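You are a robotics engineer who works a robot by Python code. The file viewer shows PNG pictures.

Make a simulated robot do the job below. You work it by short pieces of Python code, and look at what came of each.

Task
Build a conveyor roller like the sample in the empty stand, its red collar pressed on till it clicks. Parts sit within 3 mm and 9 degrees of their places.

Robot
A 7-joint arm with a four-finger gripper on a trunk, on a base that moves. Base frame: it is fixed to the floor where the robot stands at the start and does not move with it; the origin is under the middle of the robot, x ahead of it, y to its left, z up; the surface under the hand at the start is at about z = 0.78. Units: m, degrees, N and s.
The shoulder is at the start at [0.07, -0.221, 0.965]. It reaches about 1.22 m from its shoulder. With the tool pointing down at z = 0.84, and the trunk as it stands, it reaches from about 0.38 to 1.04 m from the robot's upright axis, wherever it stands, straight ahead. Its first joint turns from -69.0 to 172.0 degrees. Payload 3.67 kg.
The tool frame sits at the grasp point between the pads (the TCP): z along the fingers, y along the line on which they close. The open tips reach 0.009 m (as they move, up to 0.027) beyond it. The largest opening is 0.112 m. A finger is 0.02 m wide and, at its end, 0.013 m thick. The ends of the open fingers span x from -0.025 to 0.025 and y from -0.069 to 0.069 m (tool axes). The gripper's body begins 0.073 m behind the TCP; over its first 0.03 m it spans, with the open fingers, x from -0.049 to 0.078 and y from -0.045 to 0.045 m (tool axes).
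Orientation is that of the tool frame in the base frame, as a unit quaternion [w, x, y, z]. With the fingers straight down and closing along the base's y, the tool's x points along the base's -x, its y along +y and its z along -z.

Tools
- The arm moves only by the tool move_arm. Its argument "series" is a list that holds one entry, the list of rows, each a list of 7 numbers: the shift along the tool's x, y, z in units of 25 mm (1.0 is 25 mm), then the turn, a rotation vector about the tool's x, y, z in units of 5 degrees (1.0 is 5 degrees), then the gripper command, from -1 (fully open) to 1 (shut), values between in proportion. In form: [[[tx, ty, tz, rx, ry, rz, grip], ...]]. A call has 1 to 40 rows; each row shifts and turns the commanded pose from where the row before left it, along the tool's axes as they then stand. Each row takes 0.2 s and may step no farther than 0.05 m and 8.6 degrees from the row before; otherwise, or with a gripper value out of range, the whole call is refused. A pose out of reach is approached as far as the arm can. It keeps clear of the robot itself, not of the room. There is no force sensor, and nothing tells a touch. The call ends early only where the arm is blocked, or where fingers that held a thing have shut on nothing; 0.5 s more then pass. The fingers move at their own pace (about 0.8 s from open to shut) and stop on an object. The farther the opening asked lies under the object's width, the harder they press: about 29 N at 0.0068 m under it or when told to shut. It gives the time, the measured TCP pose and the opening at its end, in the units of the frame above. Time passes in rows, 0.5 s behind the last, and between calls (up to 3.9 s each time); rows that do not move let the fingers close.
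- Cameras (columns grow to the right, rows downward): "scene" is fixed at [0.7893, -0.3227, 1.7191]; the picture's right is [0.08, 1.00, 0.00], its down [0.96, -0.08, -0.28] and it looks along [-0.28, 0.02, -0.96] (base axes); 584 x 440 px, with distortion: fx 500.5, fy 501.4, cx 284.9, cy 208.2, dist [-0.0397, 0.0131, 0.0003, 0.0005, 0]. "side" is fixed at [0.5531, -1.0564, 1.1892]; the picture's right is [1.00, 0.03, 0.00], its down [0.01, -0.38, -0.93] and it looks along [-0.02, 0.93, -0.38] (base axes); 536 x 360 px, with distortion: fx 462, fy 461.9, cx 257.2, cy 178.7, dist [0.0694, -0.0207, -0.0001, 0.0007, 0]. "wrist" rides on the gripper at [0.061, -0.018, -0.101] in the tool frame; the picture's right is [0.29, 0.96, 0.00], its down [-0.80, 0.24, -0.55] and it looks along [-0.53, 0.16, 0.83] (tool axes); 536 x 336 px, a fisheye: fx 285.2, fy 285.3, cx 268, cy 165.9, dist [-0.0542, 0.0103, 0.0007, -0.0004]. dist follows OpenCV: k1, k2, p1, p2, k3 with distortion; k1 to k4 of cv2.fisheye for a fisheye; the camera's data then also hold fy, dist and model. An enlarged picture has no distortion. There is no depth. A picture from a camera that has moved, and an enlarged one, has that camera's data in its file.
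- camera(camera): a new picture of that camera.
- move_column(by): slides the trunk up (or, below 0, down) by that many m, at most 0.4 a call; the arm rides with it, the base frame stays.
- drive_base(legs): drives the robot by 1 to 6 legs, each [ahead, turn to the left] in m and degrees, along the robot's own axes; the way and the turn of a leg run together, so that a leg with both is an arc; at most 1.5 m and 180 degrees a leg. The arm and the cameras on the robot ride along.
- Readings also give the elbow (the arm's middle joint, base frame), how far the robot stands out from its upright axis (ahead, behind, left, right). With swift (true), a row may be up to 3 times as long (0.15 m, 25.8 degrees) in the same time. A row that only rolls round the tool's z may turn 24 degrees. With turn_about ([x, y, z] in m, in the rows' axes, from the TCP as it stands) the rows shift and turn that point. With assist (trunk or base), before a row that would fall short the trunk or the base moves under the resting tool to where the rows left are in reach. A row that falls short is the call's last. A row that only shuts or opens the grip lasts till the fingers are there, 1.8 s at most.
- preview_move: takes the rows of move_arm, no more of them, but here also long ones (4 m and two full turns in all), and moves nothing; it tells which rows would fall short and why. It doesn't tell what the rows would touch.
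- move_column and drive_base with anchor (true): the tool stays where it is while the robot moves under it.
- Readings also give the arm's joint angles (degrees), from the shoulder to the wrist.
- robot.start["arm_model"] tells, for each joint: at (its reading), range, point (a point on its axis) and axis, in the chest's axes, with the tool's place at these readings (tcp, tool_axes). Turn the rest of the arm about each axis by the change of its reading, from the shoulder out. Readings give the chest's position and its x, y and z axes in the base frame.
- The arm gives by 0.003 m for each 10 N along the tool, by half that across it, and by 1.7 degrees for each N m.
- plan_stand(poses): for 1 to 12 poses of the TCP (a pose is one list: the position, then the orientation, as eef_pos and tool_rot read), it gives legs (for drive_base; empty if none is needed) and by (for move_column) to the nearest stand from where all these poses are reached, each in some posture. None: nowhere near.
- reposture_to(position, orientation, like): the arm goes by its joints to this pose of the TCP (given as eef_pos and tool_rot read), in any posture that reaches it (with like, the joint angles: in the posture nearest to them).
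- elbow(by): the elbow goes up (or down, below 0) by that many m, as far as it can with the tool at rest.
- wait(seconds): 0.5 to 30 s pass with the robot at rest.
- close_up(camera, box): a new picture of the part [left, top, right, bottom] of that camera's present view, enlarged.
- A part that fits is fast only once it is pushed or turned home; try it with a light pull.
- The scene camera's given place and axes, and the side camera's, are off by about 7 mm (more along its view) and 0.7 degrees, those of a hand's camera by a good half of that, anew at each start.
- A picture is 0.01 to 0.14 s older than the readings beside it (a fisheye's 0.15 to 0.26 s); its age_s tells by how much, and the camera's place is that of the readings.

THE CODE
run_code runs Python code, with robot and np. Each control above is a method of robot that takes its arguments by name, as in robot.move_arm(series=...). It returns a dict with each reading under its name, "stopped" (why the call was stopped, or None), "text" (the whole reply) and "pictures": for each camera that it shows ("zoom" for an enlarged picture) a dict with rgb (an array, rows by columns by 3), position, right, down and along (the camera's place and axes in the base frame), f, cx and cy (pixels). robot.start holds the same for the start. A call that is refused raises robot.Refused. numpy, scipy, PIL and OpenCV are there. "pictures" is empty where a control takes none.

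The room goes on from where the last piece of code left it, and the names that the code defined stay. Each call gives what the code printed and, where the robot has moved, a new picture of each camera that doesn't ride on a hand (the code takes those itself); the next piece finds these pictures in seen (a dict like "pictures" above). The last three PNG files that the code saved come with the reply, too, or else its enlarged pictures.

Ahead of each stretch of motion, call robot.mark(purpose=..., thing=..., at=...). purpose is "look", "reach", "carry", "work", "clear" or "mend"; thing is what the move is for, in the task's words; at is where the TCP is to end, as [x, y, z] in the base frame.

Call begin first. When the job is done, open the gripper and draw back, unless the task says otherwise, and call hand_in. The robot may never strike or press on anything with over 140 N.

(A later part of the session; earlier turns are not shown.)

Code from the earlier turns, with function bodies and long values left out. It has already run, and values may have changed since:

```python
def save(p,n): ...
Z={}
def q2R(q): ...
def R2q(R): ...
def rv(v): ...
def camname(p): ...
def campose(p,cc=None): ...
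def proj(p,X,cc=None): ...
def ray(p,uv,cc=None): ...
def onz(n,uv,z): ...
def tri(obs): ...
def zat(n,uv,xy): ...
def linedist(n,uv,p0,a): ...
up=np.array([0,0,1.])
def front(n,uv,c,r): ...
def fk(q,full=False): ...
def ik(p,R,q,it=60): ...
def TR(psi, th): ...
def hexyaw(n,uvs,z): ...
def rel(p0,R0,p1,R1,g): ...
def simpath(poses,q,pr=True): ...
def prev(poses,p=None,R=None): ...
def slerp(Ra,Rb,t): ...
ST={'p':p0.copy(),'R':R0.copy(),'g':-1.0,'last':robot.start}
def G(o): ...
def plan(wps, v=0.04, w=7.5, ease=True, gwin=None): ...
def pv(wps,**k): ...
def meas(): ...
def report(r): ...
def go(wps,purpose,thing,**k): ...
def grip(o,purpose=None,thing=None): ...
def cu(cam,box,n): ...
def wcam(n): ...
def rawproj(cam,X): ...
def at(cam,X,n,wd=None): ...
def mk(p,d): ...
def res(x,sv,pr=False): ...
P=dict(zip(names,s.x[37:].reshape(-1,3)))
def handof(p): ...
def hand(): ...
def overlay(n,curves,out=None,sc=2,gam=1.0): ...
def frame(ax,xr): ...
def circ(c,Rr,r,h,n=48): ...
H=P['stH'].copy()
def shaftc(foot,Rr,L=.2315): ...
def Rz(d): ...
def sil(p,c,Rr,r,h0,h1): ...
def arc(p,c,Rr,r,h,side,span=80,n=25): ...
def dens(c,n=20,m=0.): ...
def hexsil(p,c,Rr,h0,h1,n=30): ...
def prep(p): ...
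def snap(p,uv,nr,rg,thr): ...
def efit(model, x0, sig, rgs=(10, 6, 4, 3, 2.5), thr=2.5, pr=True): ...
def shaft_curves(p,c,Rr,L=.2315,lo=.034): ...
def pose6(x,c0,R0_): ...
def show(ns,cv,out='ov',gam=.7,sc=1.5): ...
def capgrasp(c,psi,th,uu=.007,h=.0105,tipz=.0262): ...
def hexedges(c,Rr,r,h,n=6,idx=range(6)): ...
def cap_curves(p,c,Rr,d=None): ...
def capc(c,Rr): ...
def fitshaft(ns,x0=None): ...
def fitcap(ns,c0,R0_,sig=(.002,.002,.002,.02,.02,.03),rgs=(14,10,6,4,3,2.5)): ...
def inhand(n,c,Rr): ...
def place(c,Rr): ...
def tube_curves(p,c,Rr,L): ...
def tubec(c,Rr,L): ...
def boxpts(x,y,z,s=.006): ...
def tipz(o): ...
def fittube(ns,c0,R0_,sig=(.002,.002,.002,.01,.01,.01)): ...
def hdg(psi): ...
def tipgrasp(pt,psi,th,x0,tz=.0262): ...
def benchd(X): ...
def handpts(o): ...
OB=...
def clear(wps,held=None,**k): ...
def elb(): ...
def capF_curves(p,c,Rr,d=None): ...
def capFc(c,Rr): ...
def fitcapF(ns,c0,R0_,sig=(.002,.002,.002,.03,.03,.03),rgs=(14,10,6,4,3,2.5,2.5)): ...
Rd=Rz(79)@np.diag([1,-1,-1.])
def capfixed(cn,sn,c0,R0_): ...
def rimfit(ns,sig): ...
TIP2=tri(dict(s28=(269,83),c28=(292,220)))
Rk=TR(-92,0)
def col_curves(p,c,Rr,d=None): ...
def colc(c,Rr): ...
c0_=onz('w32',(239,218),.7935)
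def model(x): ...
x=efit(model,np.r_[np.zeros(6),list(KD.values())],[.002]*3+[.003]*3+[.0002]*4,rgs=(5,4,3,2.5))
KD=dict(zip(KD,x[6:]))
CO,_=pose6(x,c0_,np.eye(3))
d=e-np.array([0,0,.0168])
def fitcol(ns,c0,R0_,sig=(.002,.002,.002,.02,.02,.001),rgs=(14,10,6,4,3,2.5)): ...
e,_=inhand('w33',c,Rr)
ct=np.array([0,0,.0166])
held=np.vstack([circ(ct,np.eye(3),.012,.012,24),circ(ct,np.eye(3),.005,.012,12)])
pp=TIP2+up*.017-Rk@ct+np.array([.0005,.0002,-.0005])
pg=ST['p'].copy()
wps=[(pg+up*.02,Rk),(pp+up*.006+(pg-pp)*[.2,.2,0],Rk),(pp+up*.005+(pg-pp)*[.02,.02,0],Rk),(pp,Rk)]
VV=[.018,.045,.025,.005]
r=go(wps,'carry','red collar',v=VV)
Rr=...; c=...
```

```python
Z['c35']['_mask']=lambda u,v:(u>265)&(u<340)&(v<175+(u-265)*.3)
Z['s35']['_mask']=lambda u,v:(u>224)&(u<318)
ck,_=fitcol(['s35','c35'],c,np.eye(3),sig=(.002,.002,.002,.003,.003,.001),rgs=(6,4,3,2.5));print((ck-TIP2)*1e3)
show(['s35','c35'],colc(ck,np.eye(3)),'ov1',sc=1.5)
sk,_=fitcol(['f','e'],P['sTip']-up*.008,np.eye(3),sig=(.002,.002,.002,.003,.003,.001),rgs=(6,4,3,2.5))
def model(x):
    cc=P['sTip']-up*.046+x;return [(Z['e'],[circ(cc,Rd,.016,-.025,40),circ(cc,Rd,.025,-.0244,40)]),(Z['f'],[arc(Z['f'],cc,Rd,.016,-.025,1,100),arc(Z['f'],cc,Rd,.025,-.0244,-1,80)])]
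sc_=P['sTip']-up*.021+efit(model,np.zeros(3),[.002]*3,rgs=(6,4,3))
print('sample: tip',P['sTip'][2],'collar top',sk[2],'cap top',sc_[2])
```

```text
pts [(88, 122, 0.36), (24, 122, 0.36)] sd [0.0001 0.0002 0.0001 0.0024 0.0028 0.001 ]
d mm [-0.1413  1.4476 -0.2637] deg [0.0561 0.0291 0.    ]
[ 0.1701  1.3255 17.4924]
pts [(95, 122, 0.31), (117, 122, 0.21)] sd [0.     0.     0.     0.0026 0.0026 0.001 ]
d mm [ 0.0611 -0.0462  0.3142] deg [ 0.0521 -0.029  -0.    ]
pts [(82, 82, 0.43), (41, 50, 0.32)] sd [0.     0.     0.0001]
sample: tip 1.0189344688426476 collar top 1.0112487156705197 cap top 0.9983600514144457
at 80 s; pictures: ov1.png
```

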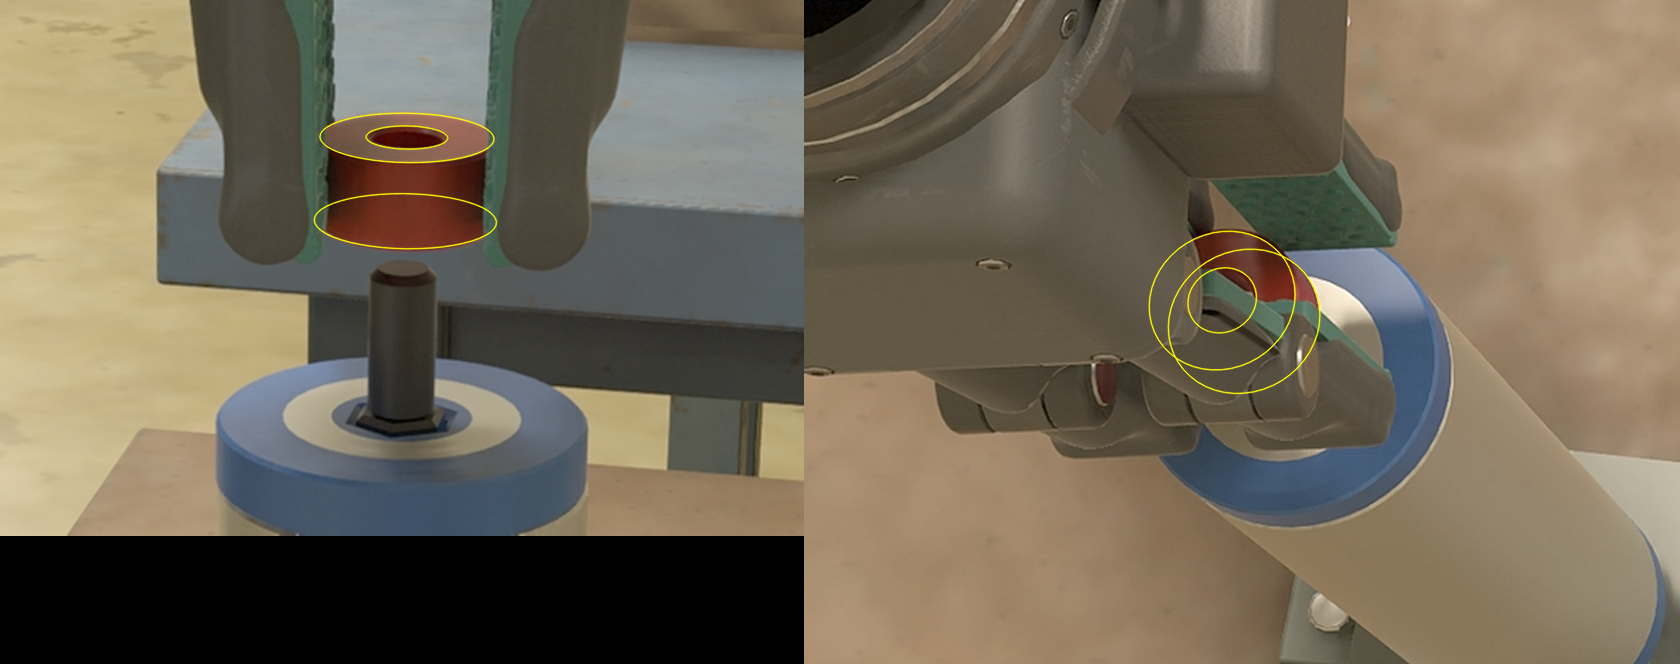

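```python
p1=ST['p']+np.array([-.0001,-.0006,0]);ZS=p1[2]-.0253
go([(p1-up*.004,Rk),(p1-up*.010,Rk),(p1-up*.0258,Rk)],'work','red collar',v=[.004,.003,.005],ease=False)
def colheight(n):
    hp,hR=hand();at('side',TIP2-up*.012,'s'+n);at('wrist',hp+hR@ct,'w'+n,110)
    c,Rr=fitcol(['w'+n],hp+hR@ct,np.eye(3),rgs=(20,14,10,6,4,3));e=inhand('w'+n,c,Rr)[0]
    Z['s'+n]['_mask']=lambda u,v:(u>222)&(u<316)
    ck,_=fitcol(['s'+n],np.r_[TIP2[:2],c[2]],np.eye(3),sig=(.001,.0001,.003,.003,.003,.001),rgs=(8,6,4,3,2.5))
    print('in hand',e,'collar top z',ck[2],'cmd past seat mm',(ZS-ST['p'][2])*1e3);return ck
ck=colheight('36')
```

```text
stopped None t 81.5 pos [ 0.5635 -0.537   1.0271] meas-cmd mm [0.6 0.6 0.8] deg [-0.09 -0.24 -0.11] open 0.0216 q [160.9, 76.2, 42.5, 107.8, -70.0, -106.9, -59.8] chest [-0.0007, -0.0015, 0.9643]
hand-cmd mm [-0.8 -0.2  1.4] deg [-0.01 -0.14 -0.1 ] | hand-meas in tool [ 0.8  1.4 -0.6]
pts [(83, 122, 0.26)] sd [0.     0.0001 0.0002 0.0037 0.0062 0.001 ]
d mm [0.3334 0.0219 0.45  ] deg [0.2748 0.405  0.    ]
pts [(71, 122, 0.25)] sd [0.0001 0.0001 0.     0.0026 0.0028 0.001 ]
d mm [-0.1984 -0.0009 -0.3649] deg [0.0525 0.0161 0.    ]
in hand [-0.     -0.0003  0.0162] collar top z 1.0111398931101274 cmd past seat mm 0.500000000000167
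at 81 s; pictures: scene, side, s36.png, w36.png
```

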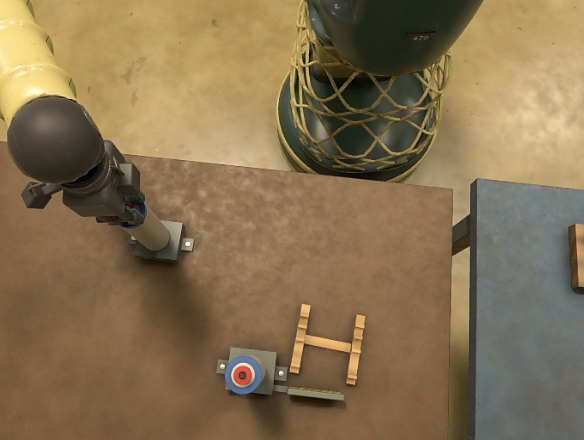

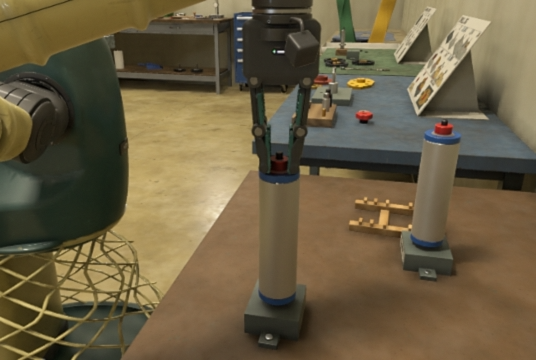

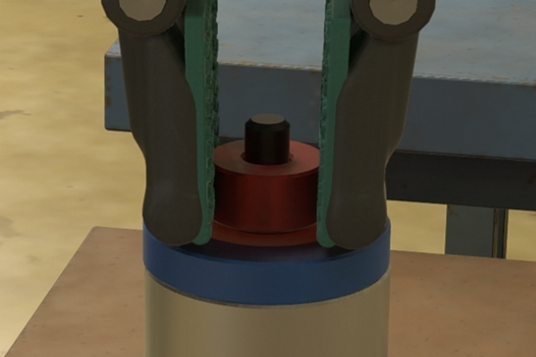

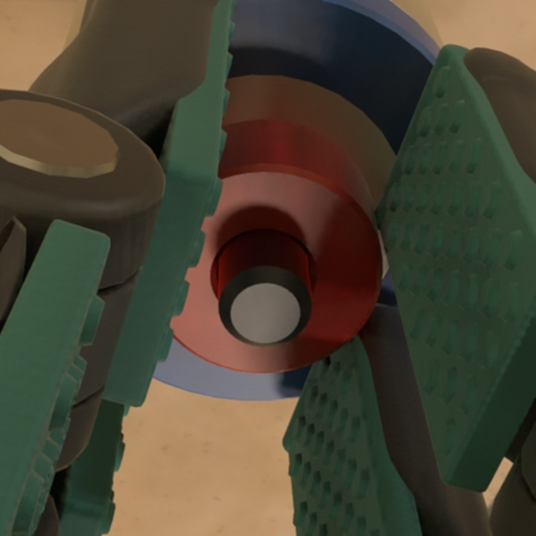

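```python
pS=ST['p'].copy();pS[2]=ZS
go([(pS-up*.011,Rk)],'work','red collar',v=.003,ease=False)
ck=colheight('37')
```

```text
stopped None t 82.4 pos [ 0.5611 -0.5361  1.0275] meas-cmd mm [-1.8  1.5 11.7] deg [-0.25 -0.56 -0.11] open 0.0216 q [161.0, 76.3, 42.4, 108.1, -70.3, -106.7, -59.7] chest [-0.0006, -0.0003, 0.964]
hand-cmd mm [-2.3  1.7 11.7] deg [-0.27 -0.38 -0.14] | hand-meas in tool [-0.1  0.5 -0. ]
pts [(86, 122, 0.27)] sd [0.     0.0001 0.0002 0.0037 0.0063 0.001 ]
d mm [0.3078 0.0867 0.3348] deg [0.0896 0.1892 0.    ]
pts [(72, 122, 0.4)] sd [0.0001 0.0001 0.0001 0.0027 0.0028 0.001 ]
d mm [-1.2338 -0.0008  0.4316] deg [-0.0054 -0.0004  0.    ]
in hand [-0.0001 -0.0003  0.0163] collar top z 1.0116721117457463 cmd past seat mm 10.999999999999899
at 82 s; pictures: scene, side, s37.png, w37.png
```

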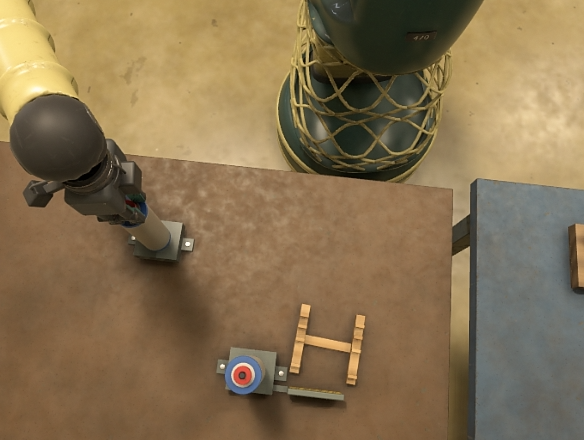

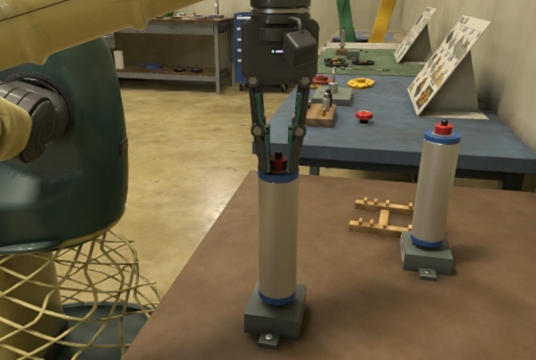

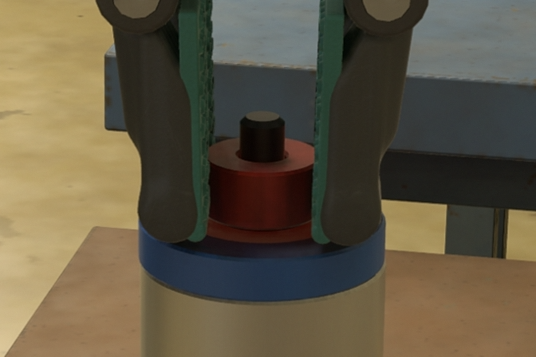

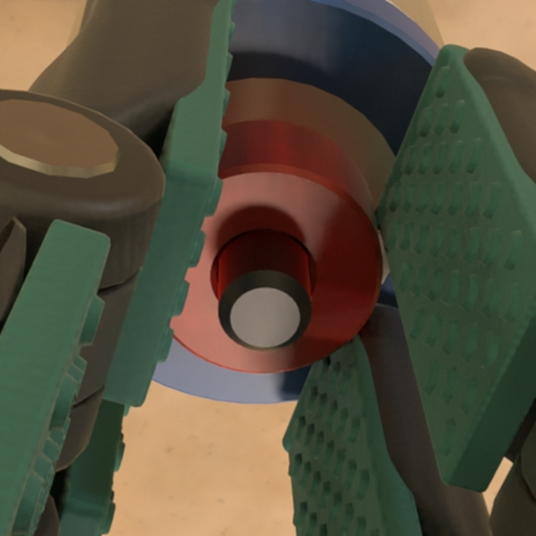

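```python
go([(pS+up*.005,Rk)],'work','red collar',v=.004,ease=False)
ck=colheight('38');at('side',H+up*.03,'s38b')
```

```text
stopped None t 83.7 pos [ 0.5617 -0.5368  1.0298] meas-cmd mm [-1.2  0.8 -2. ] deg [ 0.    0.   -0.11] open 0.0216 q [161.3, 76.0, 42.4, 107.7, -69.7, -107.0, -59.8] chest [-0.0004, -0.0004, 0.9658]
hand-cmd mm [-0.6 -0.1 -1.1] deg [-0.   -0.15 -0.03] | hand-meas in tool [ 0.9 -0.6 -0.9]
pts [(87, 122, 0.25)] sd [0.     0.0001 0.0002 0.0036 0.0059 0.001 ]
d mm [0.4092 0.0914 0.5159] deg [0.1973 0.4539 0.    ]
pts [(70, 122, 0.3)] sd [0.0001 0.0001 0.0001 0.0026 0.0028 0.001 ]
d mm [ 0.0455 -0.0024 -0.574 ] deg [0.0356 0.0282 0.    ]
in hand [-0.0001 -0.0003  0.0162] collar top z 1.0139978106944236 cmd past seat mm -4.999999999999893
at 84 s; pictures: scene, side, s38.png, w38.png, s38b.png
```

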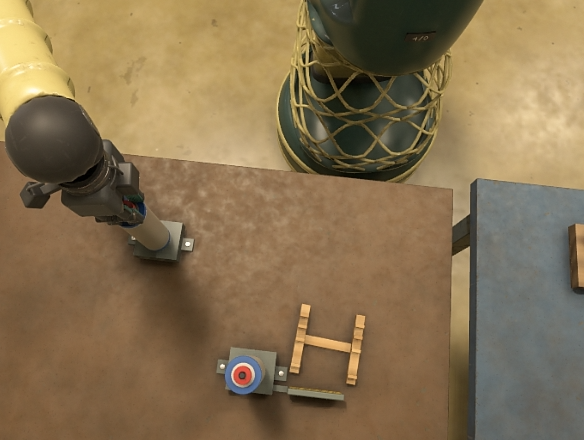

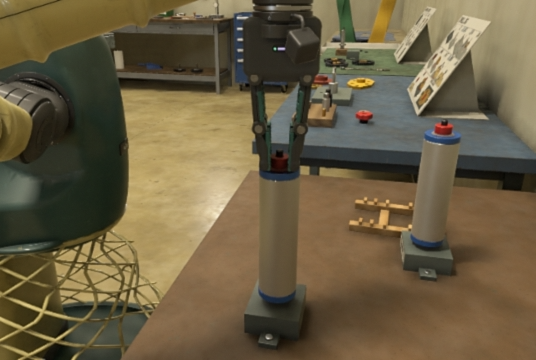

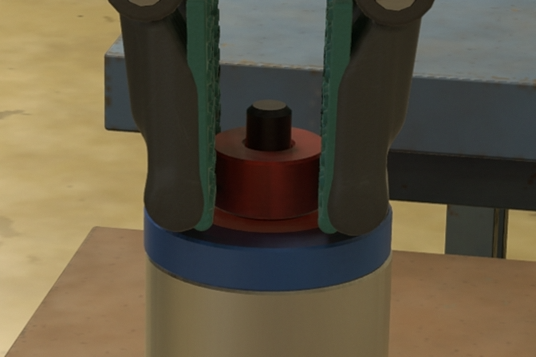

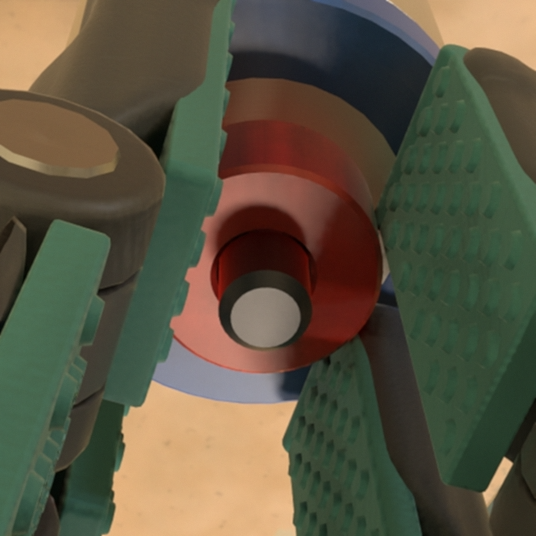

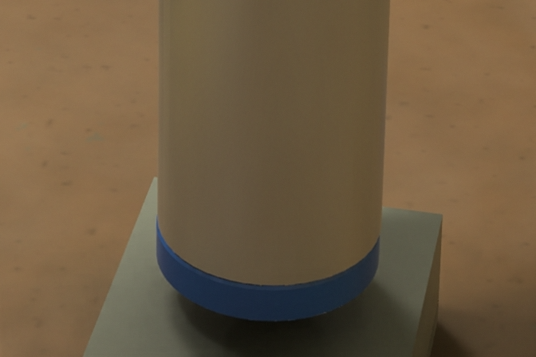

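```python
go([(pS-up*.0012,Rk)],'work','red collar',v=.003,ease=False)
grip(.045,'clear','red collar')
go([(pS+up*.035,Rk,.075),(pS+np.array([-.01,.07,.085]),Rk,.112)],'clear','red collar',v=[.02,.03])
at('side',TIP2-up*.015,'s40');at('side',H+up*.03,'s40b');at('scene',H+up*.12,'c40')
ck,_=fitcol(['s40'],TIP2-up*.008,np.eye(3),sig=(.001,.0001,.003,.003,.003,.001),rgs=(8,6,4,3,2.5));print('collar top',ck,'sample',sk[2])
```

```text
stopped None t 84.6 pos [ 0.5634 -0.5369  1.0272] meas-cmd mm [0.5 0.7 1.6] deg [-0.16 -0.16 -0.11] open 0.0216 q [161.2, 76.2, 42.2, 107.9, -69.9, -106.8, -59.8] chest [-0.0008, 0.0001, 0.9661]
stopped None t 85.1 pos [ 0.5625 -0.5364  1.0253] meas-cmd mm [-0.4  1.2 -0.3] deg [-0.16 -0.16 -0.11] open 0.0451 q [161.2, 76.2, 42.2, 108.0, -70.0, -106.7, -59.7] chest [-0.0006, -0.0002, 0.9659]
stopped None t 86.6 pos [ 0.5525 -0.4671  1.1115] meas-cmd mm [-0.4  0.5 -0.3] deg [ 0.08 -0.24 -0.27] open 0.1117 q [162.4, 67.9, 46.6, 107.2, -60.5, -107.8, -53.7] chest [0.001, -0.0019, 0.9657]
pts [(98, 122, 0.25)] sd [0.0001 0.0001 0.     0.0026 0.0026 0.001 ]
d mm [-0.1543 -0.0078  0.0814] deg [0.1186 0.0202 0.    ]
collar top [ 0.5623 -0.5372  1.011 ] sample 1.0112487156705197
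at 87 s; pictures: scene, side, s40.png, s40b.png, c40.png
```

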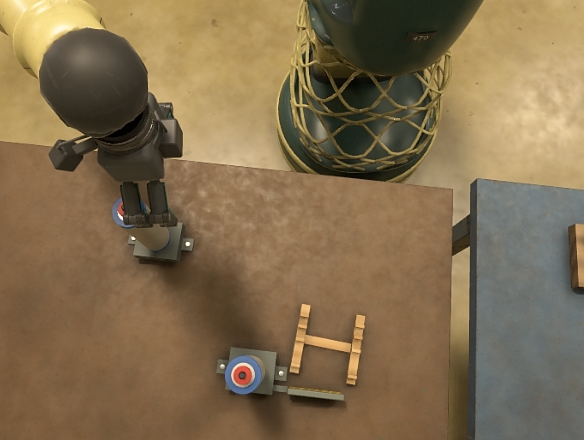

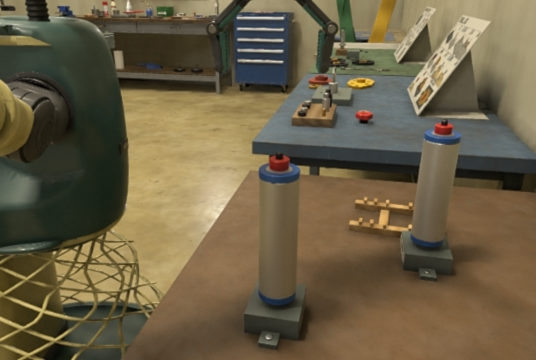

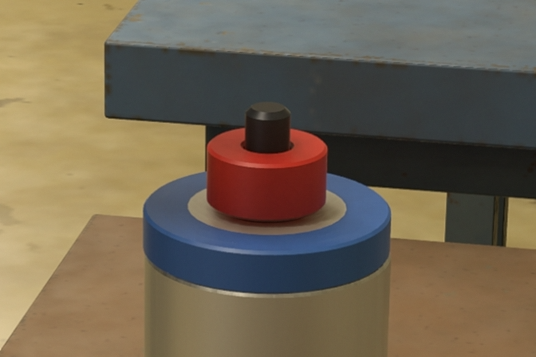

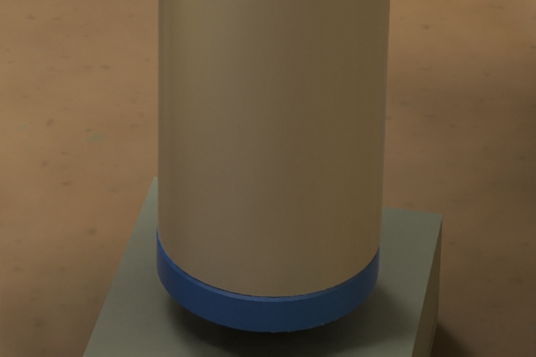

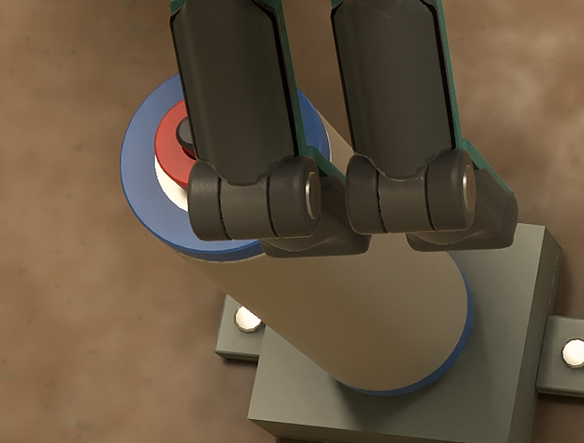

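Request:
hand_in()

```text
Handed in.
```

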